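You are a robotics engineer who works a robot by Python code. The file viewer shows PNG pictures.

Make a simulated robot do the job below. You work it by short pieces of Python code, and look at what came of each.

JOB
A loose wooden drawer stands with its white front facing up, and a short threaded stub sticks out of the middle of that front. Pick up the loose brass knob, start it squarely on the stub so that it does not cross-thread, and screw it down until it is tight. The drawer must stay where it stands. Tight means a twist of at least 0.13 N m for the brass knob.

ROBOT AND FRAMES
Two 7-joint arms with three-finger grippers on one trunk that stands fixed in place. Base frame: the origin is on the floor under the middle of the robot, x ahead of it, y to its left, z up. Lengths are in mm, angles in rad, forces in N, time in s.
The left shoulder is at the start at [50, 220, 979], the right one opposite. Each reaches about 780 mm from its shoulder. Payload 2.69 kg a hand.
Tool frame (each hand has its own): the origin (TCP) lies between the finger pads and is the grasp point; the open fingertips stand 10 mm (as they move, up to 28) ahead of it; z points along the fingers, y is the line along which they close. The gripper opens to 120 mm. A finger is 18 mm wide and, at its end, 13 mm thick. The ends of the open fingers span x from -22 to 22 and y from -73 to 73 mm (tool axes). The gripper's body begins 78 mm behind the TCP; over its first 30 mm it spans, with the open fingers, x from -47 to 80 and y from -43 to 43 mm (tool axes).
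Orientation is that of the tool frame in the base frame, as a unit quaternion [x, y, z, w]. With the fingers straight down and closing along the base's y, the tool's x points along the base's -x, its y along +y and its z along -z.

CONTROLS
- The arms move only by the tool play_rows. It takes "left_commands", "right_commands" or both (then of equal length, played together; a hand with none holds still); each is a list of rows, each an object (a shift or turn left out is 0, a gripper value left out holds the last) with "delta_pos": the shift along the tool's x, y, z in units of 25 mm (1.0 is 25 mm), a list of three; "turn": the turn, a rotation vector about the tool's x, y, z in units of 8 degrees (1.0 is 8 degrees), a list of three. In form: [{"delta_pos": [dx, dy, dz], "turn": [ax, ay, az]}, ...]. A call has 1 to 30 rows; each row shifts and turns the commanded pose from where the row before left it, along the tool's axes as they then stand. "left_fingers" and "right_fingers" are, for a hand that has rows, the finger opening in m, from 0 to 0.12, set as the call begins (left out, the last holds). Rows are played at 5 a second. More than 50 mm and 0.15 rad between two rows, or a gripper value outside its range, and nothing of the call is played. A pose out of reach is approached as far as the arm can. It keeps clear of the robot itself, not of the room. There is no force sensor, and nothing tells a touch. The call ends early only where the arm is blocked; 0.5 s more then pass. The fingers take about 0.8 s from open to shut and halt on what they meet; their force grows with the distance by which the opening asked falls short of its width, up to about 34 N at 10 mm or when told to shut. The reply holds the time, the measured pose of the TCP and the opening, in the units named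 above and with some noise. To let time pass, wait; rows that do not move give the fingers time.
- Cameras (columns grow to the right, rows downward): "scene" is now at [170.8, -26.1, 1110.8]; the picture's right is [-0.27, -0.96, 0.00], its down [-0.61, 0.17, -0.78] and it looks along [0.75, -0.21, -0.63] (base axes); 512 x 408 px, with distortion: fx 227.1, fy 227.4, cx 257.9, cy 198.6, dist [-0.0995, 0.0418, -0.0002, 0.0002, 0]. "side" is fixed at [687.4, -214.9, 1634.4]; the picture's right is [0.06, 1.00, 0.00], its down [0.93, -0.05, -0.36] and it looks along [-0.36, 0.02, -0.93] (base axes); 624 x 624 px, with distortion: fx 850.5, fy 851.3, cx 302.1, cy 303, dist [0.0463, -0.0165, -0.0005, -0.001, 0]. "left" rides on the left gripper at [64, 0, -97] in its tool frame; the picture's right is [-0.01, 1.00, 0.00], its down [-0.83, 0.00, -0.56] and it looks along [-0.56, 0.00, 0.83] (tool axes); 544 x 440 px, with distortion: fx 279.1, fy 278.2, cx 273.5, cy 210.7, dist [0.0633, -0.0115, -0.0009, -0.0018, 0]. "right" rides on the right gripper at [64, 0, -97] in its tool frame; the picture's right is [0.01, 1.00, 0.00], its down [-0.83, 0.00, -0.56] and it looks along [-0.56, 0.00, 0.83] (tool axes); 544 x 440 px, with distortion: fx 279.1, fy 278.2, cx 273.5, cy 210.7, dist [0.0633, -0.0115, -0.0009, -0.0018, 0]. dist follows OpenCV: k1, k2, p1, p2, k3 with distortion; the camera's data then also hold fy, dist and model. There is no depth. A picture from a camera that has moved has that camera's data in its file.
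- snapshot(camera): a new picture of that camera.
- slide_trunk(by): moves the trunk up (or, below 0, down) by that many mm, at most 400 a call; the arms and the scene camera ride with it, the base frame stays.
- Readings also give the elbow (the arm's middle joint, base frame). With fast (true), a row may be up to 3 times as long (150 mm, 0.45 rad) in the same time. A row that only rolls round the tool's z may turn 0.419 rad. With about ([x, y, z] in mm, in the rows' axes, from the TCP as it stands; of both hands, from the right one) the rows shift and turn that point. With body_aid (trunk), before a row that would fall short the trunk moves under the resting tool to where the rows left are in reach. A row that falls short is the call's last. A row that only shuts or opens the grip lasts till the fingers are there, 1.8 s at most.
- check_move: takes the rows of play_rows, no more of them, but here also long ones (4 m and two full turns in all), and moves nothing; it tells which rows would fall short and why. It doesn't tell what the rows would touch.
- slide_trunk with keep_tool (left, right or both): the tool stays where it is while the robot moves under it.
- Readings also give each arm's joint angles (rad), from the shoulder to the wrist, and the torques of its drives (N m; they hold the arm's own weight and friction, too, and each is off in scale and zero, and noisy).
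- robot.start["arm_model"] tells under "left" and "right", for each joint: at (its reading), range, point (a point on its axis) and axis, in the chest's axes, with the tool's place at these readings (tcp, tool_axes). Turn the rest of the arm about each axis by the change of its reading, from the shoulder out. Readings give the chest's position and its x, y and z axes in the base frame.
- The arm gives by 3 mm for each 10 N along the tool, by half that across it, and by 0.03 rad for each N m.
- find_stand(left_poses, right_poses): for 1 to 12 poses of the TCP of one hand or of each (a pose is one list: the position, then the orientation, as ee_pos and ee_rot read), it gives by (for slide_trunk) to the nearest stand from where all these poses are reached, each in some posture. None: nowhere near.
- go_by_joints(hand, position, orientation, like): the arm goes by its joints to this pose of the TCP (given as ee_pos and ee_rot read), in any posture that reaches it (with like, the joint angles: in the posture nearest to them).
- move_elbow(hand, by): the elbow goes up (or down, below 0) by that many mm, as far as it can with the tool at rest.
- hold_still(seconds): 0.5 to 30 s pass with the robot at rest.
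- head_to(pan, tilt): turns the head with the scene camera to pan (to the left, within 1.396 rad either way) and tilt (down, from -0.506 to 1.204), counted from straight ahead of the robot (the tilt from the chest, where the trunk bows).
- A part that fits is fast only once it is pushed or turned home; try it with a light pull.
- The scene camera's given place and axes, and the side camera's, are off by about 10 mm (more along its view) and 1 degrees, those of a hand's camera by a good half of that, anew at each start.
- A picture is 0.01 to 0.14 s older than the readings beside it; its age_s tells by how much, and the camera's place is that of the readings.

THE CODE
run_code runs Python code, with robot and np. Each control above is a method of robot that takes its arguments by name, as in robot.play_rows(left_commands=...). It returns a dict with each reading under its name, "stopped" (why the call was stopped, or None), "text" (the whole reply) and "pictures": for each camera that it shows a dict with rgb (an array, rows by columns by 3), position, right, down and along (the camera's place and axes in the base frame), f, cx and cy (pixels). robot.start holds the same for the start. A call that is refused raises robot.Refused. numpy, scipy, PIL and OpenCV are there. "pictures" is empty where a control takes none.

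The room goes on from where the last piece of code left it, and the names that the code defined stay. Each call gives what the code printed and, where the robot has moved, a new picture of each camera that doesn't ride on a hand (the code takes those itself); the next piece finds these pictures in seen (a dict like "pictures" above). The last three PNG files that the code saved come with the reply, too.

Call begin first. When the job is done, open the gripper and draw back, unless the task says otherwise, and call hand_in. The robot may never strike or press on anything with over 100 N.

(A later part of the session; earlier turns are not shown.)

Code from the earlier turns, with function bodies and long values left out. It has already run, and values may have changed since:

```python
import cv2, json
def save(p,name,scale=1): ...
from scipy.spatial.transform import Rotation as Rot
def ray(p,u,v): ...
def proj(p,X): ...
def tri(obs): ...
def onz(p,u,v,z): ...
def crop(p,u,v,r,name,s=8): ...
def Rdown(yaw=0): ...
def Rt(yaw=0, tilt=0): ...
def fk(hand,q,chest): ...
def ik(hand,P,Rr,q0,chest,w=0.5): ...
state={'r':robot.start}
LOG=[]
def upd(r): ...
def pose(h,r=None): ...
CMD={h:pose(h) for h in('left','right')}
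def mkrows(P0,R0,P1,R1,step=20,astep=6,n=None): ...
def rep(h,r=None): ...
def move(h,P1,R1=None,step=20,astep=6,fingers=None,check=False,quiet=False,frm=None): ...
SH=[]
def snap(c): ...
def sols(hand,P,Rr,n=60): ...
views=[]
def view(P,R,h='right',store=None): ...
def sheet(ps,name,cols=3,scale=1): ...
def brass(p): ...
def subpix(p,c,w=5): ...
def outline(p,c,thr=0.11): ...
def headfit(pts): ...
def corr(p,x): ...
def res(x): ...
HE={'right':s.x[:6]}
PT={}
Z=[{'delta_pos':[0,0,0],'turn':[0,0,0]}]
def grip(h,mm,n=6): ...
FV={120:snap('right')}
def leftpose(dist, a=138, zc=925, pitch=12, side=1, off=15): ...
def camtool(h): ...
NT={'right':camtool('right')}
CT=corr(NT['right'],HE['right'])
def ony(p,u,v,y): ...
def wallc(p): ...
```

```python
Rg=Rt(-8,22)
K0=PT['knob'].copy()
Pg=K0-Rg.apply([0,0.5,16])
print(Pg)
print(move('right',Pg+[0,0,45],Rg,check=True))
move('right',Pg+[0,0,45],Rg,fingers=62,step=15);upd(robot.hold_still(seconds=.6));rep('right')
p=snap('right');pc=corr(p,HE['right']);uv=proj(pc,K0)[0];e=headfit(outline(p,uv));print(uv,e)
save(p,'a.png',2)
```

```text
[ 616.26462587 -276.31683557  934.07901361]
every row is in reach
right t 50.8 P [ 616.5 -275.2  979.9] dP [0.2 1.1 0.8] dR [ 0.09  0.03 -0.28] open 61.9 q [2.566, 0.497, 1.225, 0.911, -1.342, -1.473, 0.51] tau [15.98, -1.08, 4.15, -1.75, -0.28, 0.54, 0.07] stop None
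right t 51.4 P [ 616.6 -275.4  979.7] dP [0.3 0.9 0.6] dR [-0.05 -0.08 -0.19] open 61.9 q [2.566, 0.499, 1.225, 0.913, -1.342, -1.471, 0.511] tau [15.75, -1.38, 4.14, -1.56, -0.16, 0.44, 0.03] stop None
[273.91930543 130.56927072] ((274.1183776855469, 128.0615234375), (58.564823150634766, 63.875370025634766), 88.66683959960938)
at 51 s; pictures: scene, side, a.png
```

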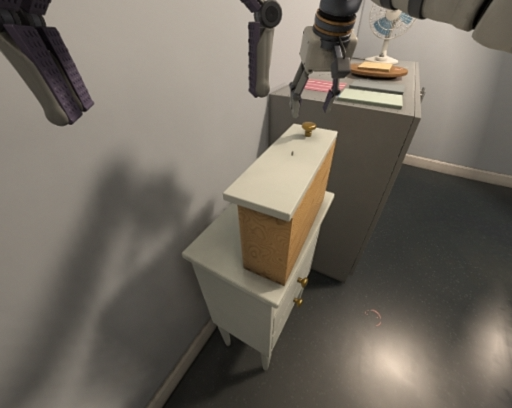

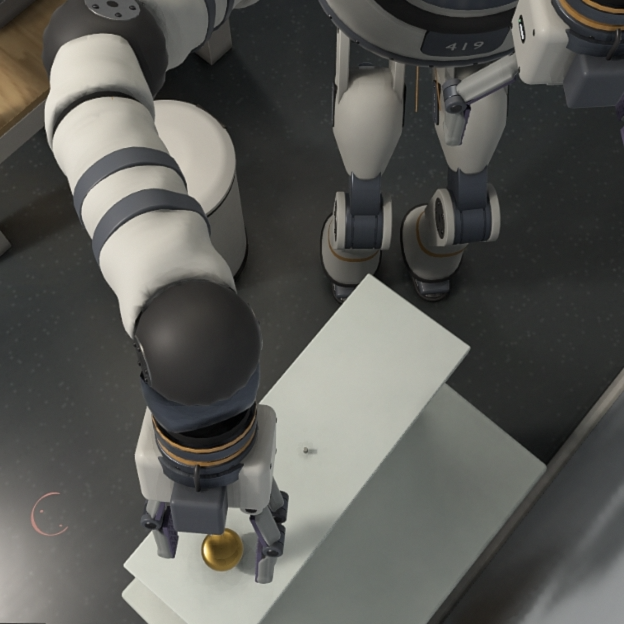

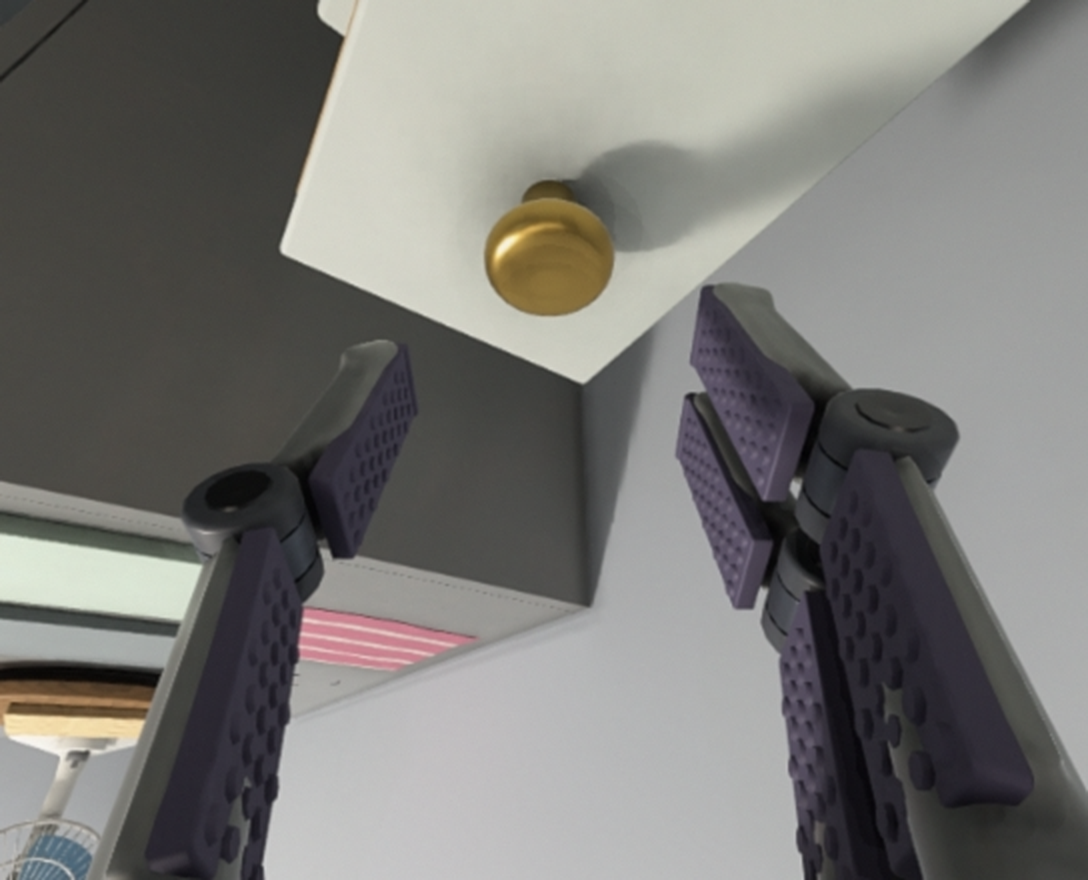

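```python
kv=[p]
move('right',Pg+[0,0,15],Rg,step=8);upd(robot.hold_still(seconds=.6));p=snap('right');kv.append(p)
pc=corr(p,HE['right']);uv=proj(pc,K0)[0];e=headfit(outline(p,uv));print(uv,e)
move('right',Pg+[-.5,0,1],Rg,step=5);upd(robot.hold_still(seconds=.6));rep('right');p=snap('right');kv.append(p)
pc=corr(p,HE['right']);uv=proj(pc,K0)[0];e=headfit(outline(p,uv));print(uv,e)
save(p,'a.png',2)
l=snap('left');crop(l,85,300,60,'b.png',7)
```

```text
right t 52.5 P [ 615.9 -275.8  949.4] dP [-0.4  0.5  0.3] dR [-0.15 -0.18 -0.32] open 61.9 q [2.541, 0.545, 1.194, 1.018, -1.356, -1.401, 0.567] tau [16.69, -0.81, 4.79, -2.11, -0.14, 0.43, 0.01] stop None
[271.48973475 173.07887177] ((275.0113220214844, 171.03598022460938), (58.48761749267578, 71.96027374267578), 89.70069885253906)
right t 54.0 P [ 615.7 -276.8  935.1] dP [-0.1 -0.5  0. ] dR [-0.05 -0.08 -0.19] open 61.9 q [2.489, 0.576, 1.244, 1.068, -1.417, -1.393, 0.6] tau [15.87, -0.92, 4.92, -1.49, -0.15, 0.4, 0.03] stop None
right t 54.6 P [ 615.7 -276.8  935.3] dP [-0.1 -0.5  0.2] dR [-0.05 -0.08 -0.19] open 61.9 q [2.489, 0.576, 1.244, 1.068, -1.415, -1.393, 0.599] tau [15.83, -1.8, 4.87, -2.0, -0.21, 0.48, 0.04] stop None
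[272.44287005 199.55430108] ((275.86688232421875, 196.91552734375), (57.273433685302734, 76.25292205810547), 89.72382354736328)
at 55 s; pictures: scene, side, a.png, b.png
```

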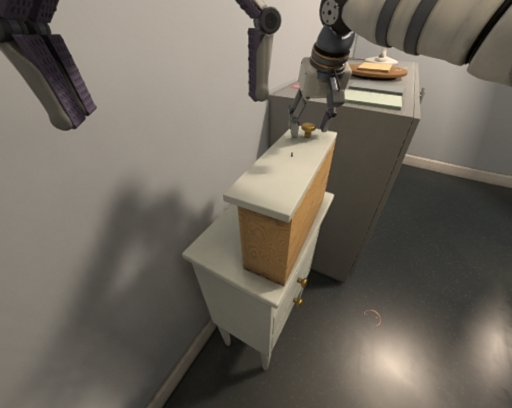

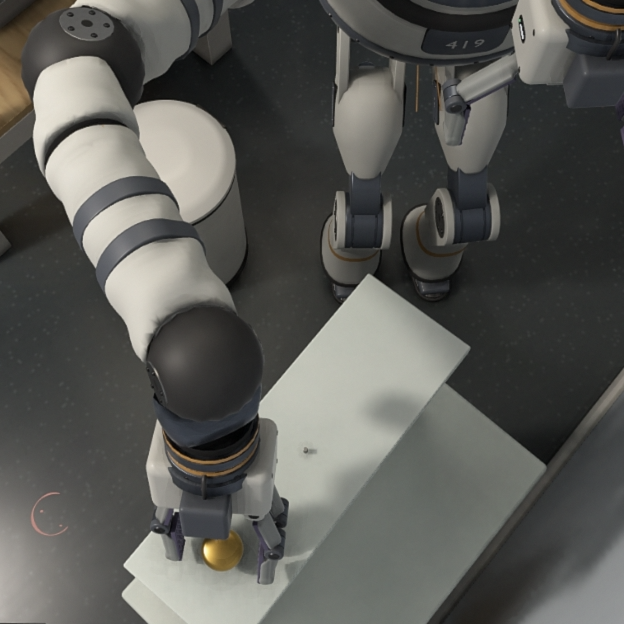

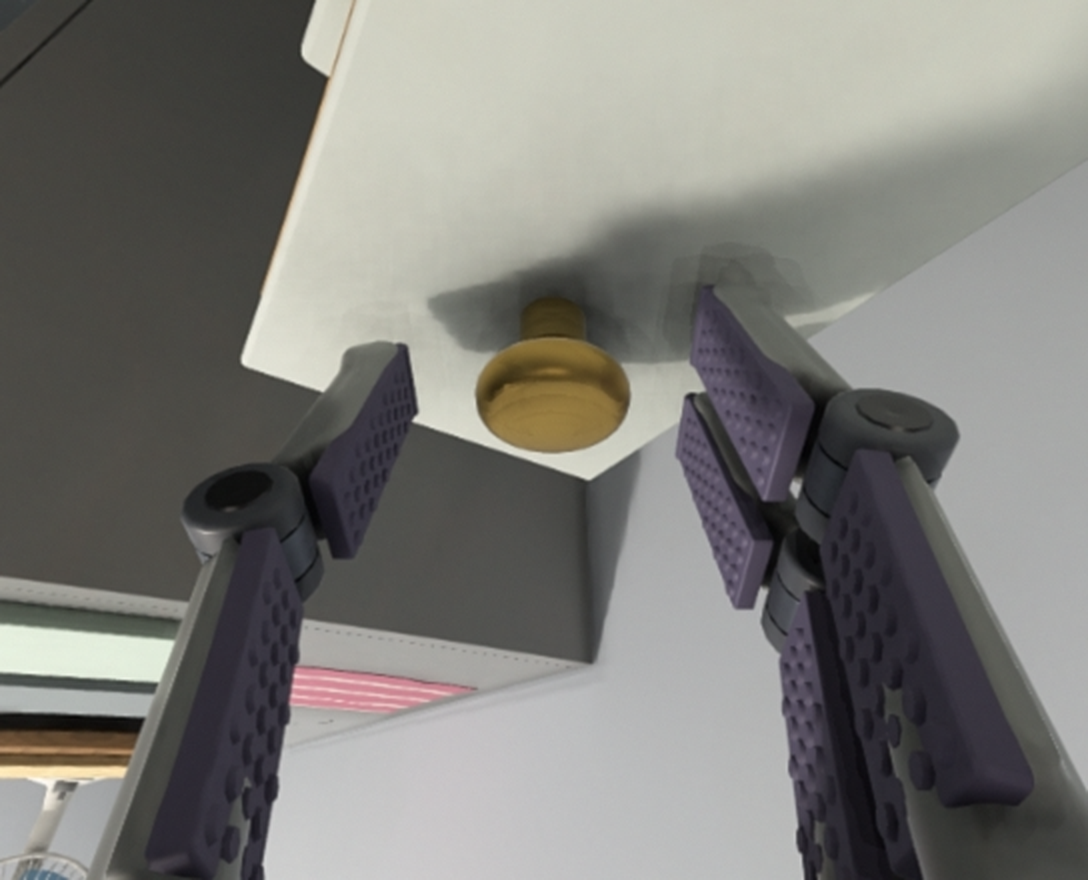

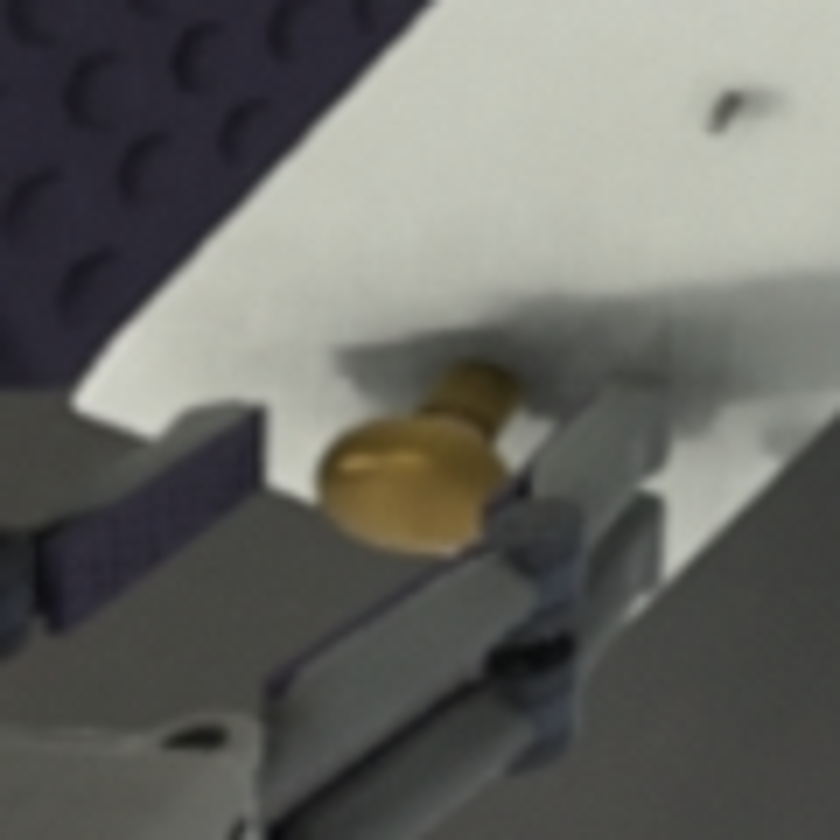

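```python
allk=[views[i] for i in (0,1,3,8,9,10,11,12)]+kv
ob=[]
for p in allk:
    pc=corr(p,HE['right']);uv=proj(pc,K0)[0];e=headfit(outline(p,uv));ob.append((pc,*e[0]))
    d=(K0-pc['position'])@pc['along'];print(np.round(np.array(e[0])-uv,1),round(d,1),'dia',round(e[1][1]*d/279.1,1),round(e[1][0]*d/279.1,1),'elev',np.degrees(np.arcsin((pc['position']-K0)[2]/np.linalg.norm(pc['position']-K0))).round(0))
X,r_=tri(ob);print(X,r_);X,r_=tri(ob[-3:]+ob[5:6]);print(X,r_)
P,R=pose('right');print(R.inv().apply(X-P))
```

```text
[1.  0.9] 210.3 dia 34.5 26.9 elev 39.0
[ 0.4 -0.3] 206.1 dia 33.9 26.6 elev 37.0
[-0.2 -0.7] 209.7 dia 33.2 26.5 elev 36.0
[-1.4  0.4] 196.8 dia 35.2 27.1 elev 38.0
[-0.3  0.9] 198.7 dia 33.2 23.8 elev 34.0
[-0.1 -0.9] 165.0 dia 33.3 26.7 elev 41.0
[ 0.2 -0.4] 290.4 dia 33.6 20.9 elev 27.0
[-0.7  0.8] 188.9 dia 34.7 30.3 elev 32.0
[ 0.2 -2.5] 145.8 dia 33.4 30.6 elev 50.0
[ 3.5 -2. ] 130.3 dia 33.6 27.3 elev 42.0
[ 3.4 -2.6] 122.6 dia 33.5 25.2 elev 37.0
[ 620.6 -275.7  920.4] [1.1, 0.9, 0.2, 1.2, 0.9, 0.8, 0.6, 0.6, 0.8, 1.1, 1.3]
[ 621.  -275.7  919.2] [0.7, 0.8, 0.8, 1.0]
[ 1.33600415  1.85435682 16.83111564]
at 55 s; pictures: none, as the robot has not moved
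```

```python
move('right',CMD['right'][0]+[-.5,0.3,-1.5],Rg)
grip('right',42,4);grip('right',36,4);p=snap('right');print(headfit(outline(p,(276,198))))
grip('right',28,6);rep('right');p=snap('right');print(headfit(outline(p,(276,198))))
save(p,'a.png',2)
Pgrasp=pose('right')[0]
```

```text
right t 55.0 P [ 616.8 -277.   934.7] dP [ 1.5 -1.   1.1] dR [-0.05 -0.08 -0.19] open 61.9 q [2.487, 0.578, 1.243, 1.07, -1.417, -1.391, 0.602] tau [15.29, -1.0, 4.98, -1.22, -0.27, 0.54, 0.1] stop None
((275.584716796875, 199.9807891845703), (57.44113540649414, 76.80807495117188), 89.81185150146484)
right t 59.6 P [ 615.1 -276.7  934.4] dP [-0.2 -0.7  0.8] dR [-0.05 -0.08 -0.19] open 32.8 q [2.487, 0.578, 1.241, 1.072, -1.417, -1.389, 0.602] tau [15.72, -1.62, 5.37, -1.5, -0.22, 0.46, 0.04] stop None
((275.2292175292969, 200.14443969726562), (57.24650573730469, 77.29390716552734), 90.09581756591797)
at 60 s; pictures: scene, side, a.png
```

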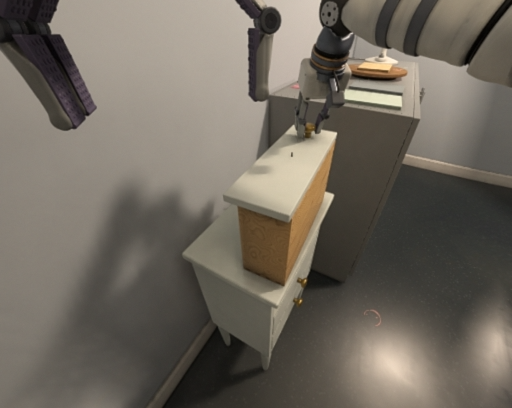

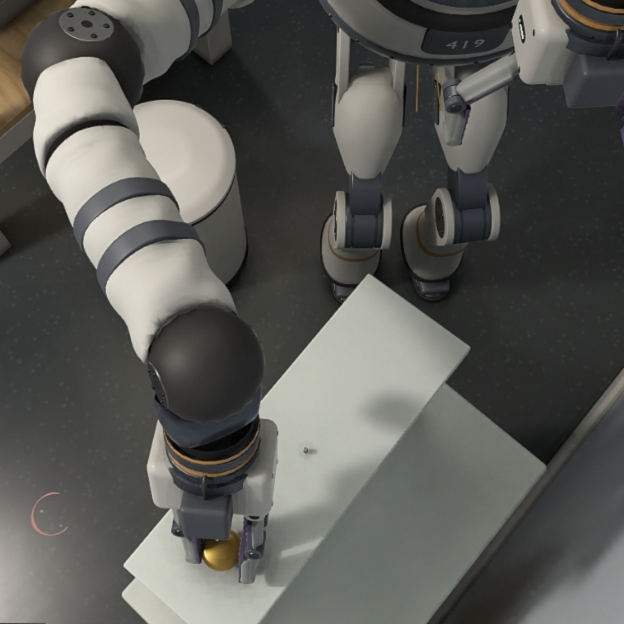

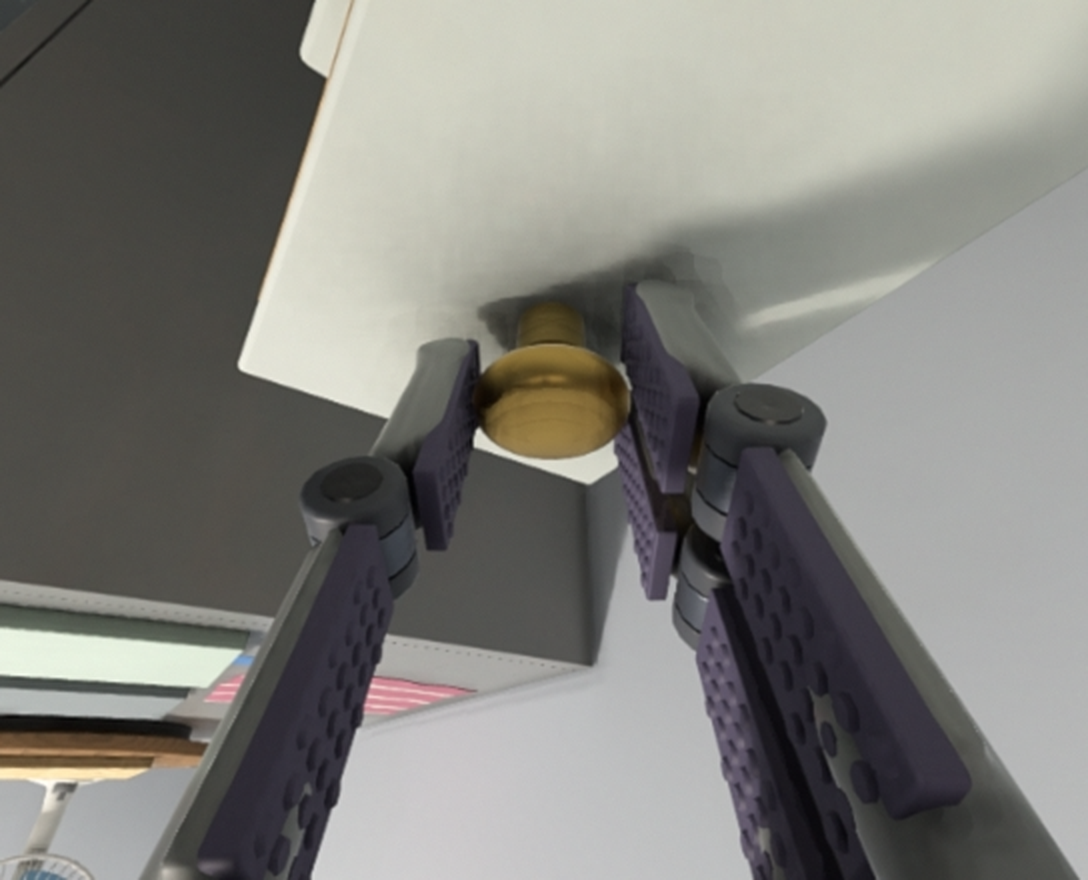

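```python
Pc=CMD['right'][0].copy()
move('right',Pc+[0,0,6],Rg,step=3);p=snap('right');print(headfit(outline(p,(276,198))))
move('right',Pc+[-5,0,32],Rg,step=8);p=snap('right');print(headfit(outline(p,(276,198))))
save(p,'a.png',2)
```

```text
right t 60.5 P [ 615.3 -276.2  939.6] dP [ 0.  -0.2  0. ] dR [-0.05 -0.08 -0.19] open 32.8 q [2.494, 0.571, 1.243, 1.056, -1.41, -1.4, 0.593] tau [16.41, -2.1, 5.1, -1.76, -0.22, 0.38, 0.03] stop None
((275.2300720214844, 200.4047088623047), (56.95697784423828, 77.52839660644531), 89.75505065917969)
right t 61.7 P [ 610.4 -277.2  965. ] dP [ 0.1 -1.2 -0.6] dR [-0.07 -0.07 -0.07] open 32.8 q [2.541, 0.555, 1.244, 1.025, -1.384, -1.449, 0.571] tau [15.18, -1.86, 4.65, -1.7, -0.29, 0.54, 0.03] stop None
((275.27423095703125, 200.4785919189453), (57.14023971557617, 76.62417602539062), 89.42456817626953)
at 62 s; pictures: scene, side, a.png
```

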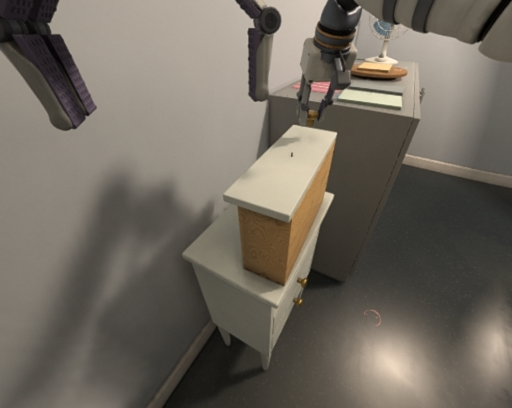

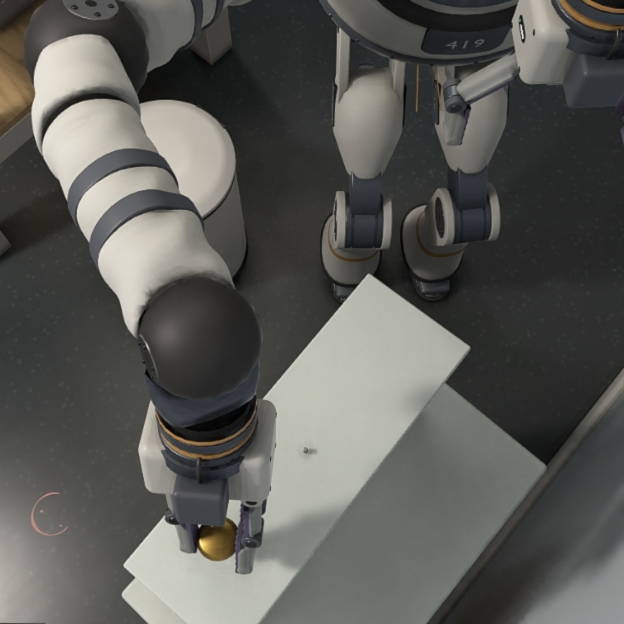

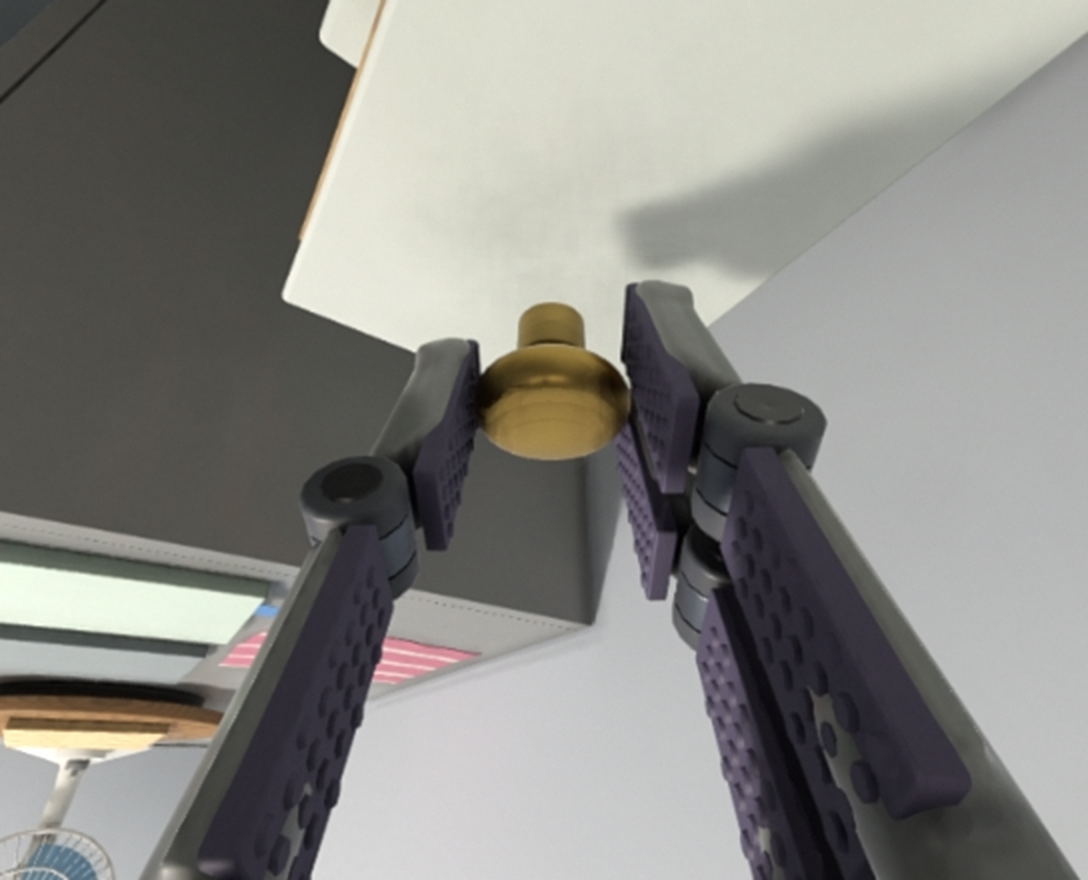

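```python
Ktmp=np.array([513.,-177.]);d=np.r_[Ktmp-np.array([621,-275.7]),0]
Pset=Pgrasp+d;print(Pset)
move('right',Pset+[0,0,31],Rg,step=15)
move('right',Pset+[0,0,5],Rg,step=8);upd(robot.hold_still(seconds=.6));rep('right')
p=snap('right');print(headfit(outline(p,(276,198))));save(p,'a.png',2)
pc=corr(p,HE['right']);print(proj(pc,[PT['tip'],PT['base']]))
```

```text
[ 507.1 -178.   934.4]
right t 64.1 P [ 506.7 -177.4  965.9] dP [-0.4  0.6  0.5] dR [-0.13  0.04 -0.32] open 32.8 q [2.73, 0.616, 1.237, 1.634, -1.346, -1.464, 1.089] tau [12.17, -0.81, 6.0, -3.02, -0.4, 0.27, 0.0] stop None
right t 65.3 P [ 508.1 -177.3  939.8] dP [1.  0.7 0.4] dR [-0.13  0.04 -0.32] open 32.8 q [2.672, 0.641, 1.236, 1.693, -1.401, -1.426, 1.134] tau [12.84, -0.62, 5.74, -2.6, -0.5, 0.32, 0.05] stop None
right t 65.9 P [ 508.3 -177.4  939.4] dP [1.2 0.6 0. ] dR [-0.13  0.04 -0.32] open 32.8 q [2.672, 0.641, 1.236, 1.693, -1.401, -1.424, 1.134] tau [13.0, -1.04, 5.92, -2.57, -0.43, 0.23, 0.0] stop None
((275.1358337402344, 200.29647827148438), (57.03803634643555, 76.64197540283203), 89.91201782226562)
[[234.67634959 205.99346006]
 [235.95553729 194.66410827]]
at 66 s; pictures: scene, side, a.png
```

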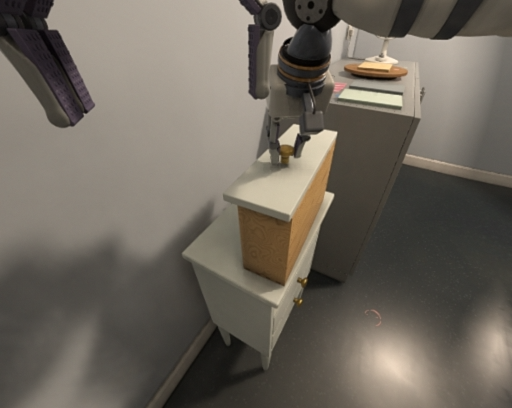

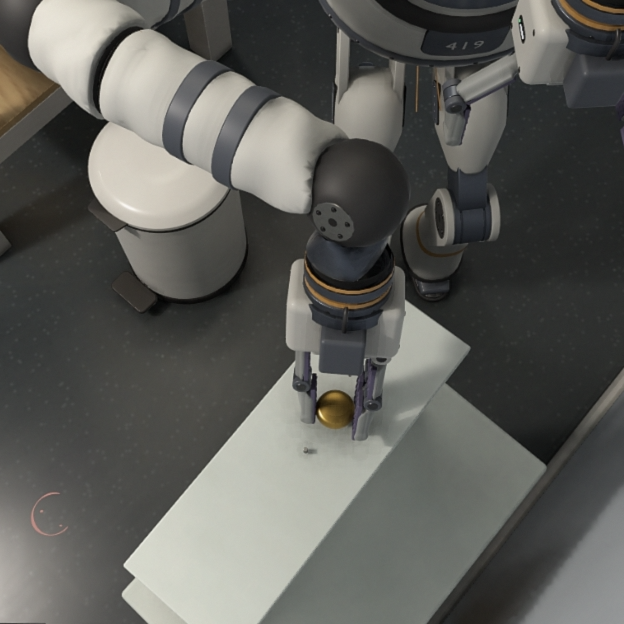

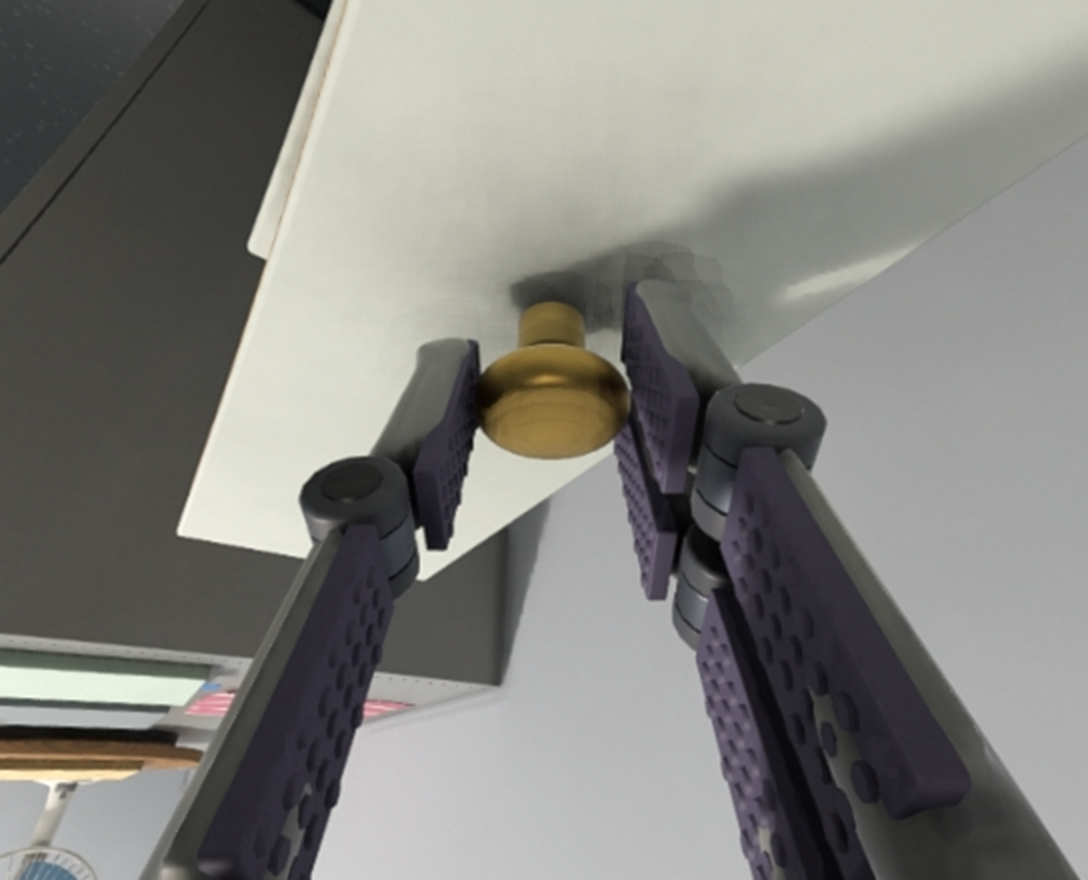

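```python
ims=[]
for dz in (2.5,1,-0.3,-1.3):
    move('right',Pset+[0,0,dz],Rg,quiet=True);upd(robot.hold_still(seconds=.6));rep('right')
    p=snap('right');print(headfit(outline(p,(276,198))));ims.append(crop(p,276,175,50,None,5))
sheet(ims,'a.png',2)
```

```text
right t 67.0 P [ 507.6 -177.7  936.8] dP [ 0.5  0.3 -0.1] dR [-0.13  0.04 -0.32] open 32.8 q [2.669, 0.642, 1.232, 1.698, -1.407, -1.419, 1.138] tau [13.0, -0.77, 5.72, -2.68, -0.48, 0.24, 0.03] stop None
((275.21868896484375, 200.26870727539062), (57.155662536621094, 76.54634857177734), 89.84121704101562)
right t 68.0 P [ 507.9 -178.4  935.4] dP [ 0.8 -0.4  0. ] dR [-0.02  0.04 -0.3 ] open 32.8 q [2.669, 0.644, 1.23, 1.702, -1.408, -1.417, 1.14] tau [12.73, -0.81, 5.82, -2.31, -0.5, 0.26, 0.04] stop None
((275.2151794433594, 200.23907470703125), (57.183834075927734, 76.58473205566406), 89.9443588256836)
right t 69.0 P [ 509.1 -177.7  935.1] dP [2.  0.3 1. ] dR [-0.15  0.04 -0.21] open 32.8 q [2.667, 0.644, 1.229, 1.703, -1.41, -1.415, 1.141] tau [13.51, -0.76, 5.76, -2.39, -0.43, 0.25, 0.04] stop None
((275.16156005859375, 200.21958923339844), (57.21247100830078, 76.75714111328125), 89.89202880859375)
right t 70.0 P [ 508.7 -178.4  933.6] dP [ 1.6 -0.4  0.5] dR [-0.16 -0.07 -0.21] open 32.8 q [2.667, 0.644, 1.227, 1.705, -1.412, -1.412, 1.143] tau [12.61, -0.51, 5.54, -2.21, -0.39, 0.11, 0.02] stop None
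((275.21246337890625, 200.19345092773438), (57.269569396972656, 76.8119125366211), 89.84737396240234)
at 70 s; pictures: scene, side, a.png
```

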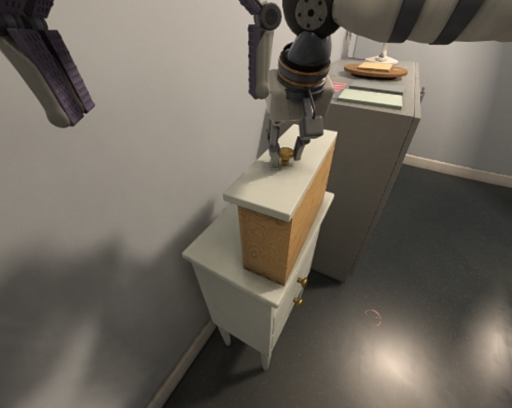

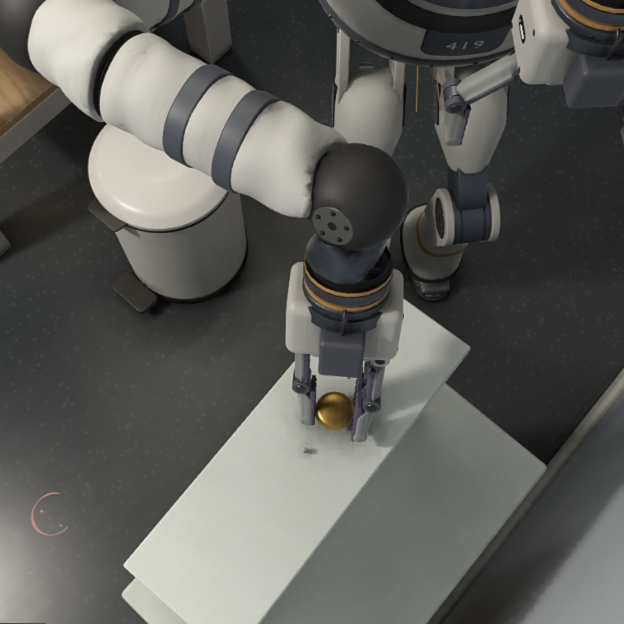

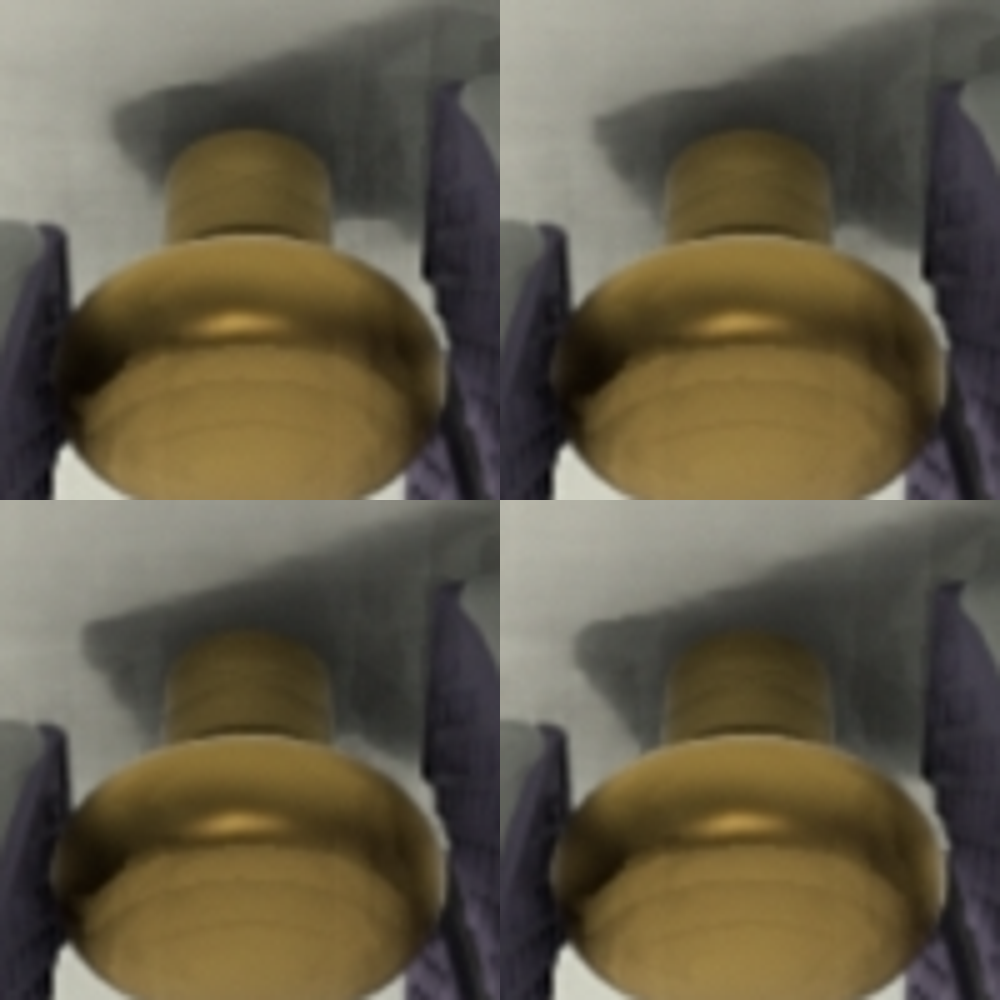

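```python
move('right',Pset+[0,0,-2.3],Rg,quiet=True)
for i in range(3): upd(robot.hold_still(seconds=.5));rep('right')
p=snap('right');print(headfit(outline(p,(276,198))));ims=[ims[-1],crop(p,276,175,50,None,5)]
sheet(ims,'a.png',2)
```

```text
right t 70.8 P [ 508.7 -178.4  933.6] dP [ 1.6 -0.4  1.5] dR [-0.16 -0.07 -0.21] open 32.8 q [2.667, 0.644, 1.227, 1.707, -1.412, -1.412, 1.143] tau [11.85, -0.84, 4.66, -2.06, -0.1, 0.14, 0.06] stop None
right t 71.3 P [ 508.7 -178.4  933.6] dP [ 1.6 -0.4  1.5] dR [-0.16 -0.07 -0.21] open 32.8 q [2.667, 0.644, 1.227, 1.707, -1.412, -1.412, 1.143] tau [11.53, -1.12, 5.06, -1.86, -0.14, 0.18, -0.03] stop None
right t 71.8 P [ 508.7 -178.4  933.6] dP [ 1.6 -0.4  1.5] dR [-0.16 -0.07 -0.21] open 32.8 q [2.667, 0.644, 1.227, 1.707, -1.412, -1.412, 1.143] tau [11.71, -1.03, 5.14, -1.71, -0.15, 0.14, 0.03] stop None
((275.1829833984375, 200.2014617919922), (57.21961212158203, 76.81047821044922), 89.81905364990234)
at 72 s; pictures: scene, side, a.png
```

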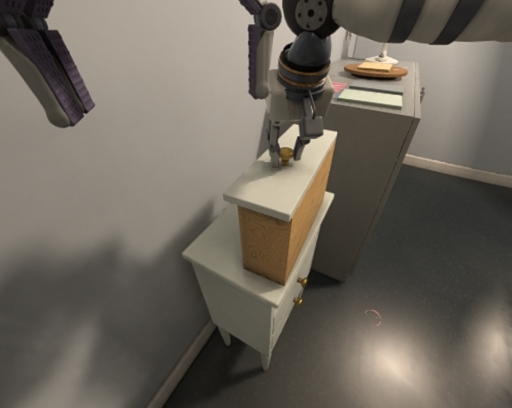

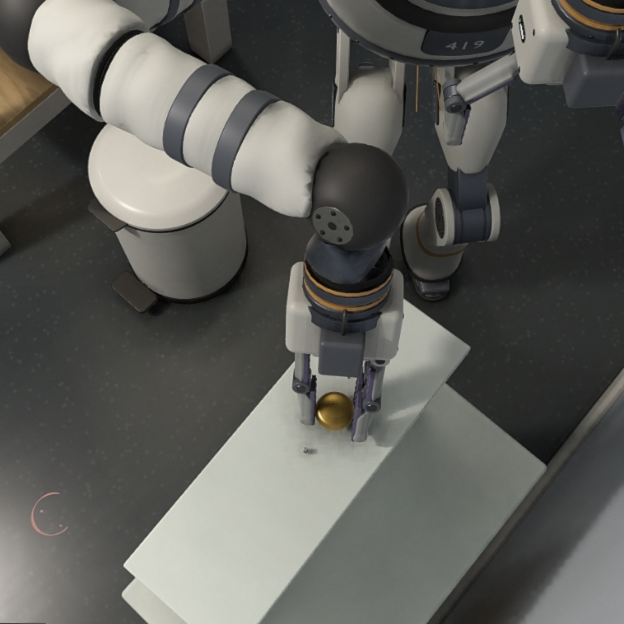

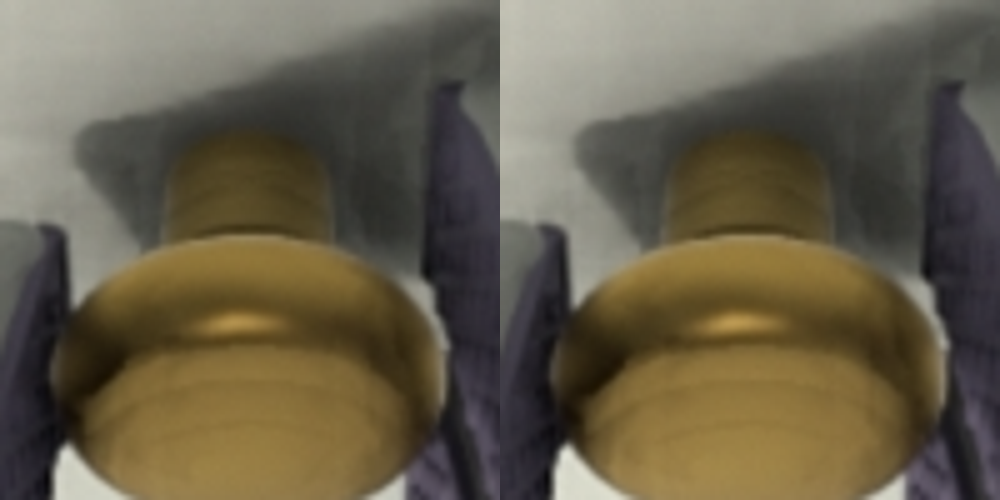

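```python
move('right',Pset+[0,0,-1.4],Rg,quiet=True)
grip('right',37,5);grip('right',56,4);rep('right')
p=snap('right');print(headfit(outline(p,(276,198))))
kv2=[p]
move('right',Pset+[0,0,35],Rg,step=8,quiet=True)
view([513,-177,965],Rt(-42,0),store=kv2)
view([513,-177,965],Rt(48,0),store=kv2)
view([513,-177,965],Rt(138,0),store=kv2)
view([513,-177,965],Rt(48,0),store=kv2)
sheet(kv2[:4],'a.png',2)
```

```text
right t 75.1 P [ 507.8 -176.9  933.7] dP [0.7 1.1 0.7] dR [-0.16 -0.07 -0.21] open 55.7 q [2.665, 0.646, 1.225, 1.709, -1.414, -1.41, 1.145] tau [12.57, -0.91, 5.57, -2.37, -0.47, 0.21, 0.05] stop None
((275.1476135253906, 202.026123046875), (57.024715423583984, 77.44680786132812), 89.75567626953125)
right t 78.9 P [ 513.2 -177.9  964.9] dP [ 0.2 -0.9 -0.1] dR [-0.04 -0.11  0.16] open 55.7 q [2.616, 0.407, 1.204, 1.089, -1.042, -1.733, 1.354] tau [14.95, -0.24, 4.75, -2.04, 0.02, 0.03, 0.0] stop None
right t 82.4 P [ 513.5 -177.9  964.5] dP [ 0.5 -0.9 -0.5] dR [0.27 0.24 0.05] open 55.7 q [2.534, 0.428, 1.382, 1.082, -1.166, -1.815, -0.178] tau [15.06, 0.11, 4.9, -1.03, 0.04, -0.01, 0.0] stop None
right t 85.8 P [ 513.5 -178.   964. ] dP [ 0.5 -1.  -1. ] dR [ 0.04  0.11 -0.09] open 55.7 q [2.525, 0.428, 1.388, 1.086, -1.175, -1.815, -1.745] tau [15.28, 0.17, 4.61, -1.29, 0.0, -0.03, 0.05] stop None
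right t 89.2 P [ 513.5 -178.   964.7] dP [ 0.5 -1.  -0.3] dR [ 0.09 -0.21  0.05] open 55.7 q [2.621, 0.405, 1.199, 1.087, -1.037, -1.731, -0.216] tau [14.64, -0.03, 4.37, -2.44, 0.06, -0.06, -0.01] stop None
at 89 s; pictures: scene, side, a.png
```

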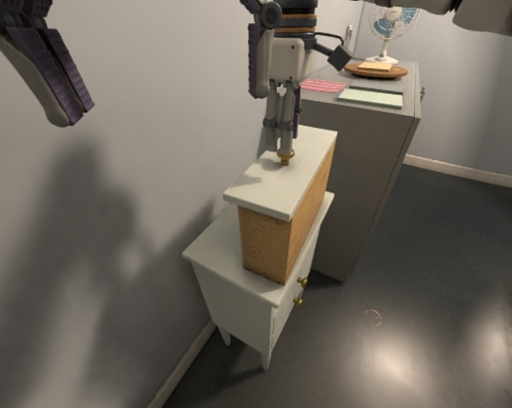

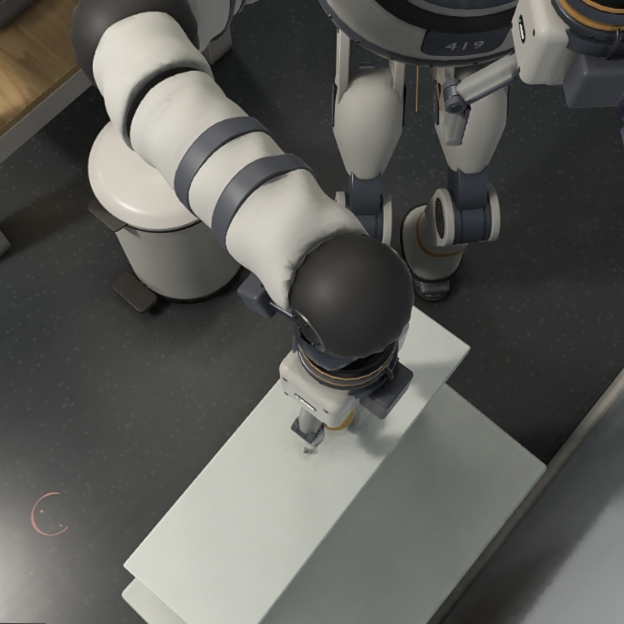

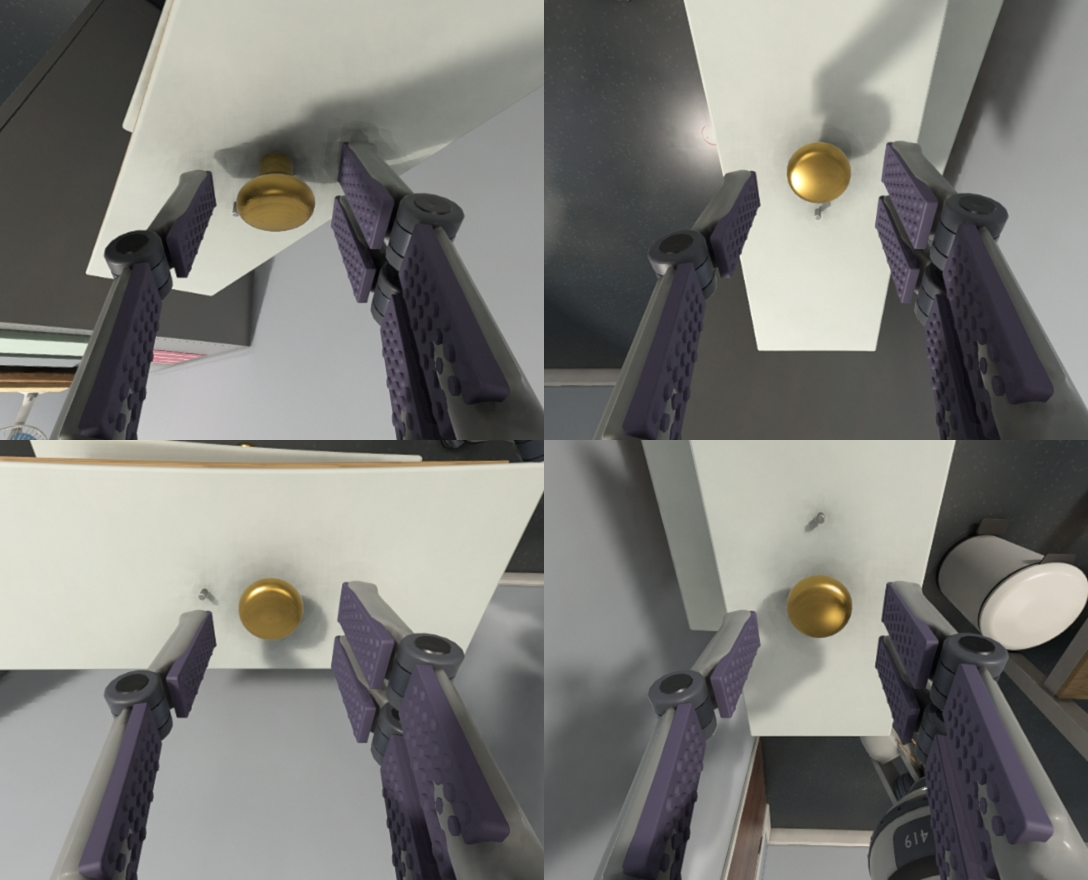

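```python
def fullfit(pts):
    e=cv2.fitEllipse(pts.astype(np.float32))
    for it in range(4):
        (x,y),(a,b),an=e;an=np.radians(an);d=pts-[x,y]
        u=d@[np.cos(an),np.sin(an)];v=d@[-np.sin(an),np.cos(an)]
        res=(np.hypot(u/(a/2),v/(b/2))-1)*min(a,b)/2
        e=cv2.fitEllipse(pts[np.abs(res)<(1.5 if it<2 else .7)].astype(np.float32))
    return e
ob=[]
for p in kv2[1:]:
    pc=corr(p,HE['right']);e=fullfit(outline(p,proj(pc,[513,-177,919])[0]));ob.append((pc,*e[0]));print(np.round(e[0],1),np.round(e[1],1),onz(pc,*e[0],919.5).round(2), 'rel cmd',(onz(pc,*e[0],919.5)-(pose('right',p['read'])[0]-p['cmd']['right'][0])).round(2))
print(tri(ob))
for r in LOG[::4]:
    P,R,_,_=fk('right',r['right_joint angles'],r);print(r['clock'],(np.array(r['right_ee_pos'])-P).round(1),r['chest position'])
```

```text
[274.4 172.2] [60.6 63.2] [ 515.27 -177.65  919.5 ] rel cmd [ 515.07 -176.75  919.6 ]
[270.4 168.4] [61.4 63.9] [ 514.86 -178.26  919.5 ] rel cmd [ 514.36 -177.36  920.  ]
[274.9 165.8] [62.1 64.3] [ 515.46 -178.12  919.5 ] rel cmd [ 514.96 -177.12  920.5 ]
[271.1 168.3] [61.3 63.9] [ 514.5  -178.37  919.5 ] rel cmd [ 514.   -177.37  919.8 ]
(array([ 515.2, -177.9,  918.6]), [0.4, 0.0, 0.1, 0.4])
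2.3 [-1.1  0.5 -0.3] [32.6, -0.6, 988.2]
5.7 [0.2 0.5 0.2] [32.4, -0.7, 988.2]
12.5 [-0.4 -0.2 -1. ] [31.9, 0.8, 990.0]
18.6 [-0.1  1.1  1.6] [32.8, 0.0, 987.9]
24.6 [ 2.   0.3 -0.5] [32.0, -0.4, 990.0]
30.8 [ 0.9 -0.5  1.4] [31.3, -0.0, 989.2]
36.1 [2.4 0.2 0.2] [31.5, -0.2, 987.2]
40.7 [0.8 0.7 0.9] [31.7, -0.2, 988.5]
44.8 [ 0.5  0.6 -0.2] [32.2, -0.2, 990.1]
51.4 [-0.4  0.2  1.9] [32.8, 0.3, 986.1]
54.6 [-1.  -0.9 -0.1] [32.8, 0.2, 990.3]
59.6 [-1.7 -0.2  1.1] [32.8, 0.2, 990.2]
65.3 [ 0.1 -0.2  1.3] [32.4, 0.4, 987.4]
67.4 [-0.4 -0.9  0.6] [32.5, 0.4, 987.4]
69.4 [ 0.1 -1.1  1.3] [32.4, 0.4, 987.5]
71.3 [ 0.6 -1.3  0.8] [32.3, 0.4, 987.4]
75.1 [-0.5  0.9  2.5] [32.4, 0.4, 987.4]
81.7 [-1.1 -0.8 -0.1] [33.5, -0.1, 987.2]
88.5 [-1.1 -1.6  0.3] [33.4, 0.5, 987.5]
at 89 s; pictures: none, as the robot has not moved
```

```python
K1=np.array([514.8,-177.4,919.0])
Rv=Rt(-42,0)
move('right',[K1[0],K1[1],960],Rv,astep=8,quiet=True)
move('right',[K1[0],K1[1],931.5],Rv,step=6,quiet=True);upd(robot.hold_still(seconds=.7));rep('right')
def intool(p,z):
    e=headfit(outline(p,(275,205)));return e,onz(CT,*e[0],z).round(2)
p=snap('right');print(intool(p,12.5));save(p,'a.png',2)
print(proj(CT,[0,0,12.5]),proj(CT,[0,0.6,12.5]))
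```

```text
right t 94.2 P [ 516.  -176.   931.2] dP [ 1.2  1.4 -0.3] dR [-0.17  0.19  0.06] open 55.7 q [2.677, 0.387, 0.972, 1.171, -0.902, -1.559, 1.326] tau [14.77, -0.35, 4.26, -2.86, 0.07, 0.02, 0.0] stop None
(((271.1564636230469, 203.98818969726562), (72.36036682128906, 78.92288970947266), 89.73490142822266), array([-0.43, -0.71, 12.5 ]))
[[272.81015479 203.11577964]] [[274.22939888 203.1077033 ]]
at 94 s; pictures: scene, side, a.png
```

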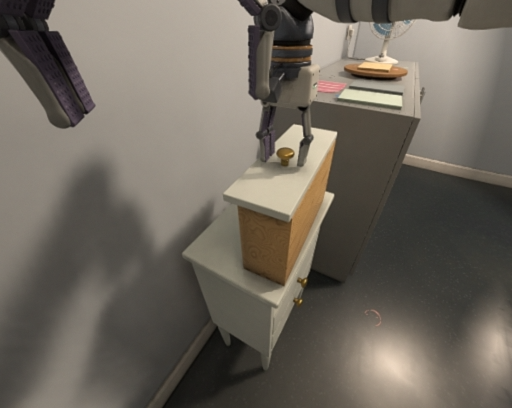

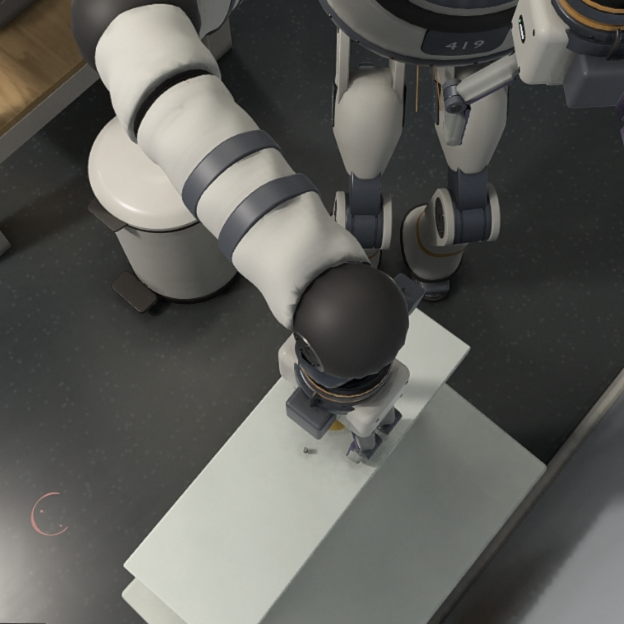

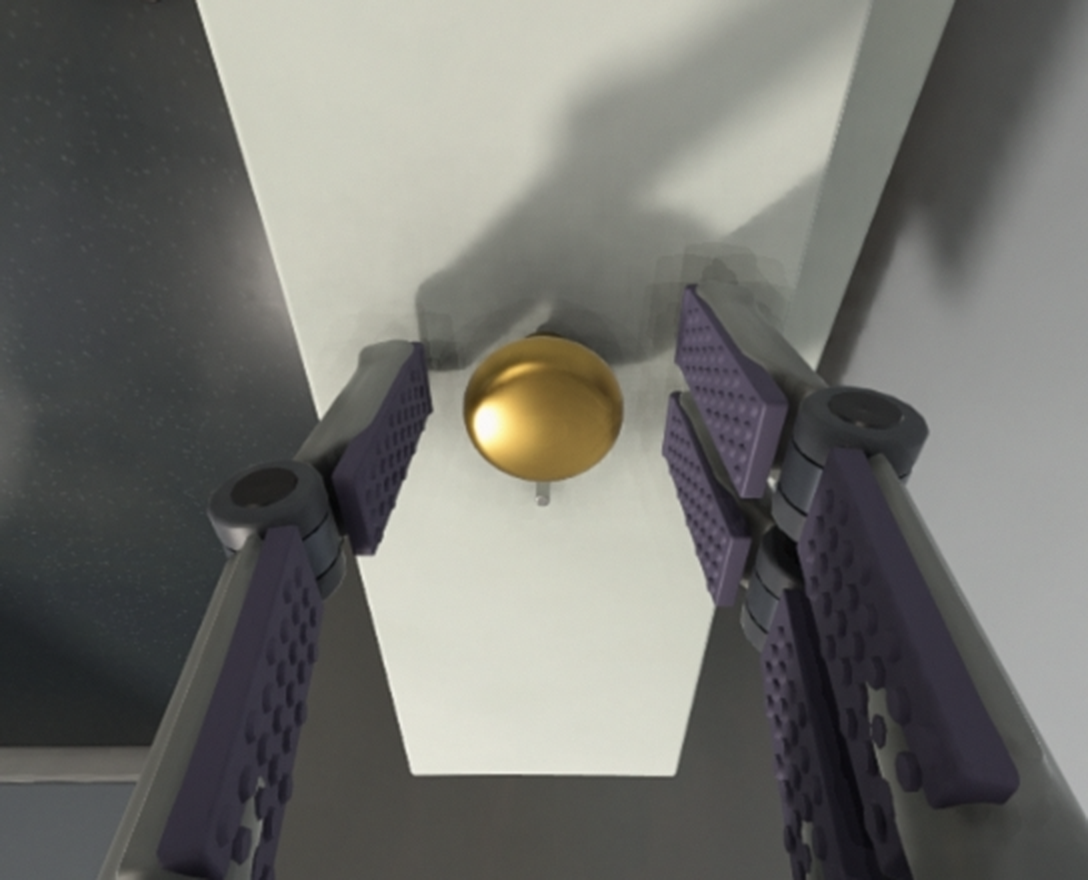

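```python
move('right',CMD['right'][0]+Rv.apply([-0.3,-1.6,0]),Rv,quiet=True);grip('right',42,5)
p=snap('right');print(intool(p,12.5))
grip('right',36,5);p=snap('right');print(intool(p,12.5));pb=p
grip('right',28,7);rep('right');p=snap('right');print(intool(p,12.5))
sheet([crop(pb,275,205,60,None,5),crop(p,275,205,60,None,5)],'a.png',2)
Pg2=CMD['right'][0].copy()
```

```text
(((274.1077880859375, 203.00665283203125), (72.96678924560547, 79.10054016113281), 90.60423278808594), array([ 0.05,  0.55, 12.5 ]))
(((275.2708740234375, 202.69737243652344), (73.18248748779297, 78.90689849853516), 90.72366333007812), array([ 0.2 ,  1.04, 12.5 ]))
right t 99.9 P [ 515.3 -178.2  931.1] dP [ 1.3  0.6 -0.4] dR [-0.17  0.19  0.06] open 33.0 q [2.679, 0.391, 0.969, 1.178, -0.902, -1.557, 1.325] tau [14.56, 0.01, 4.33, -2.92, 0.06, 0.04, 0.02] stop None
(((275.1689453125, 202.60055541992188), (73.21173858642578, 78.91918182373047), 91.42518615722656), array([ 0.25,  1.  , 12.5 ]))
at 100 s; pictures: scene, side, a.png
```

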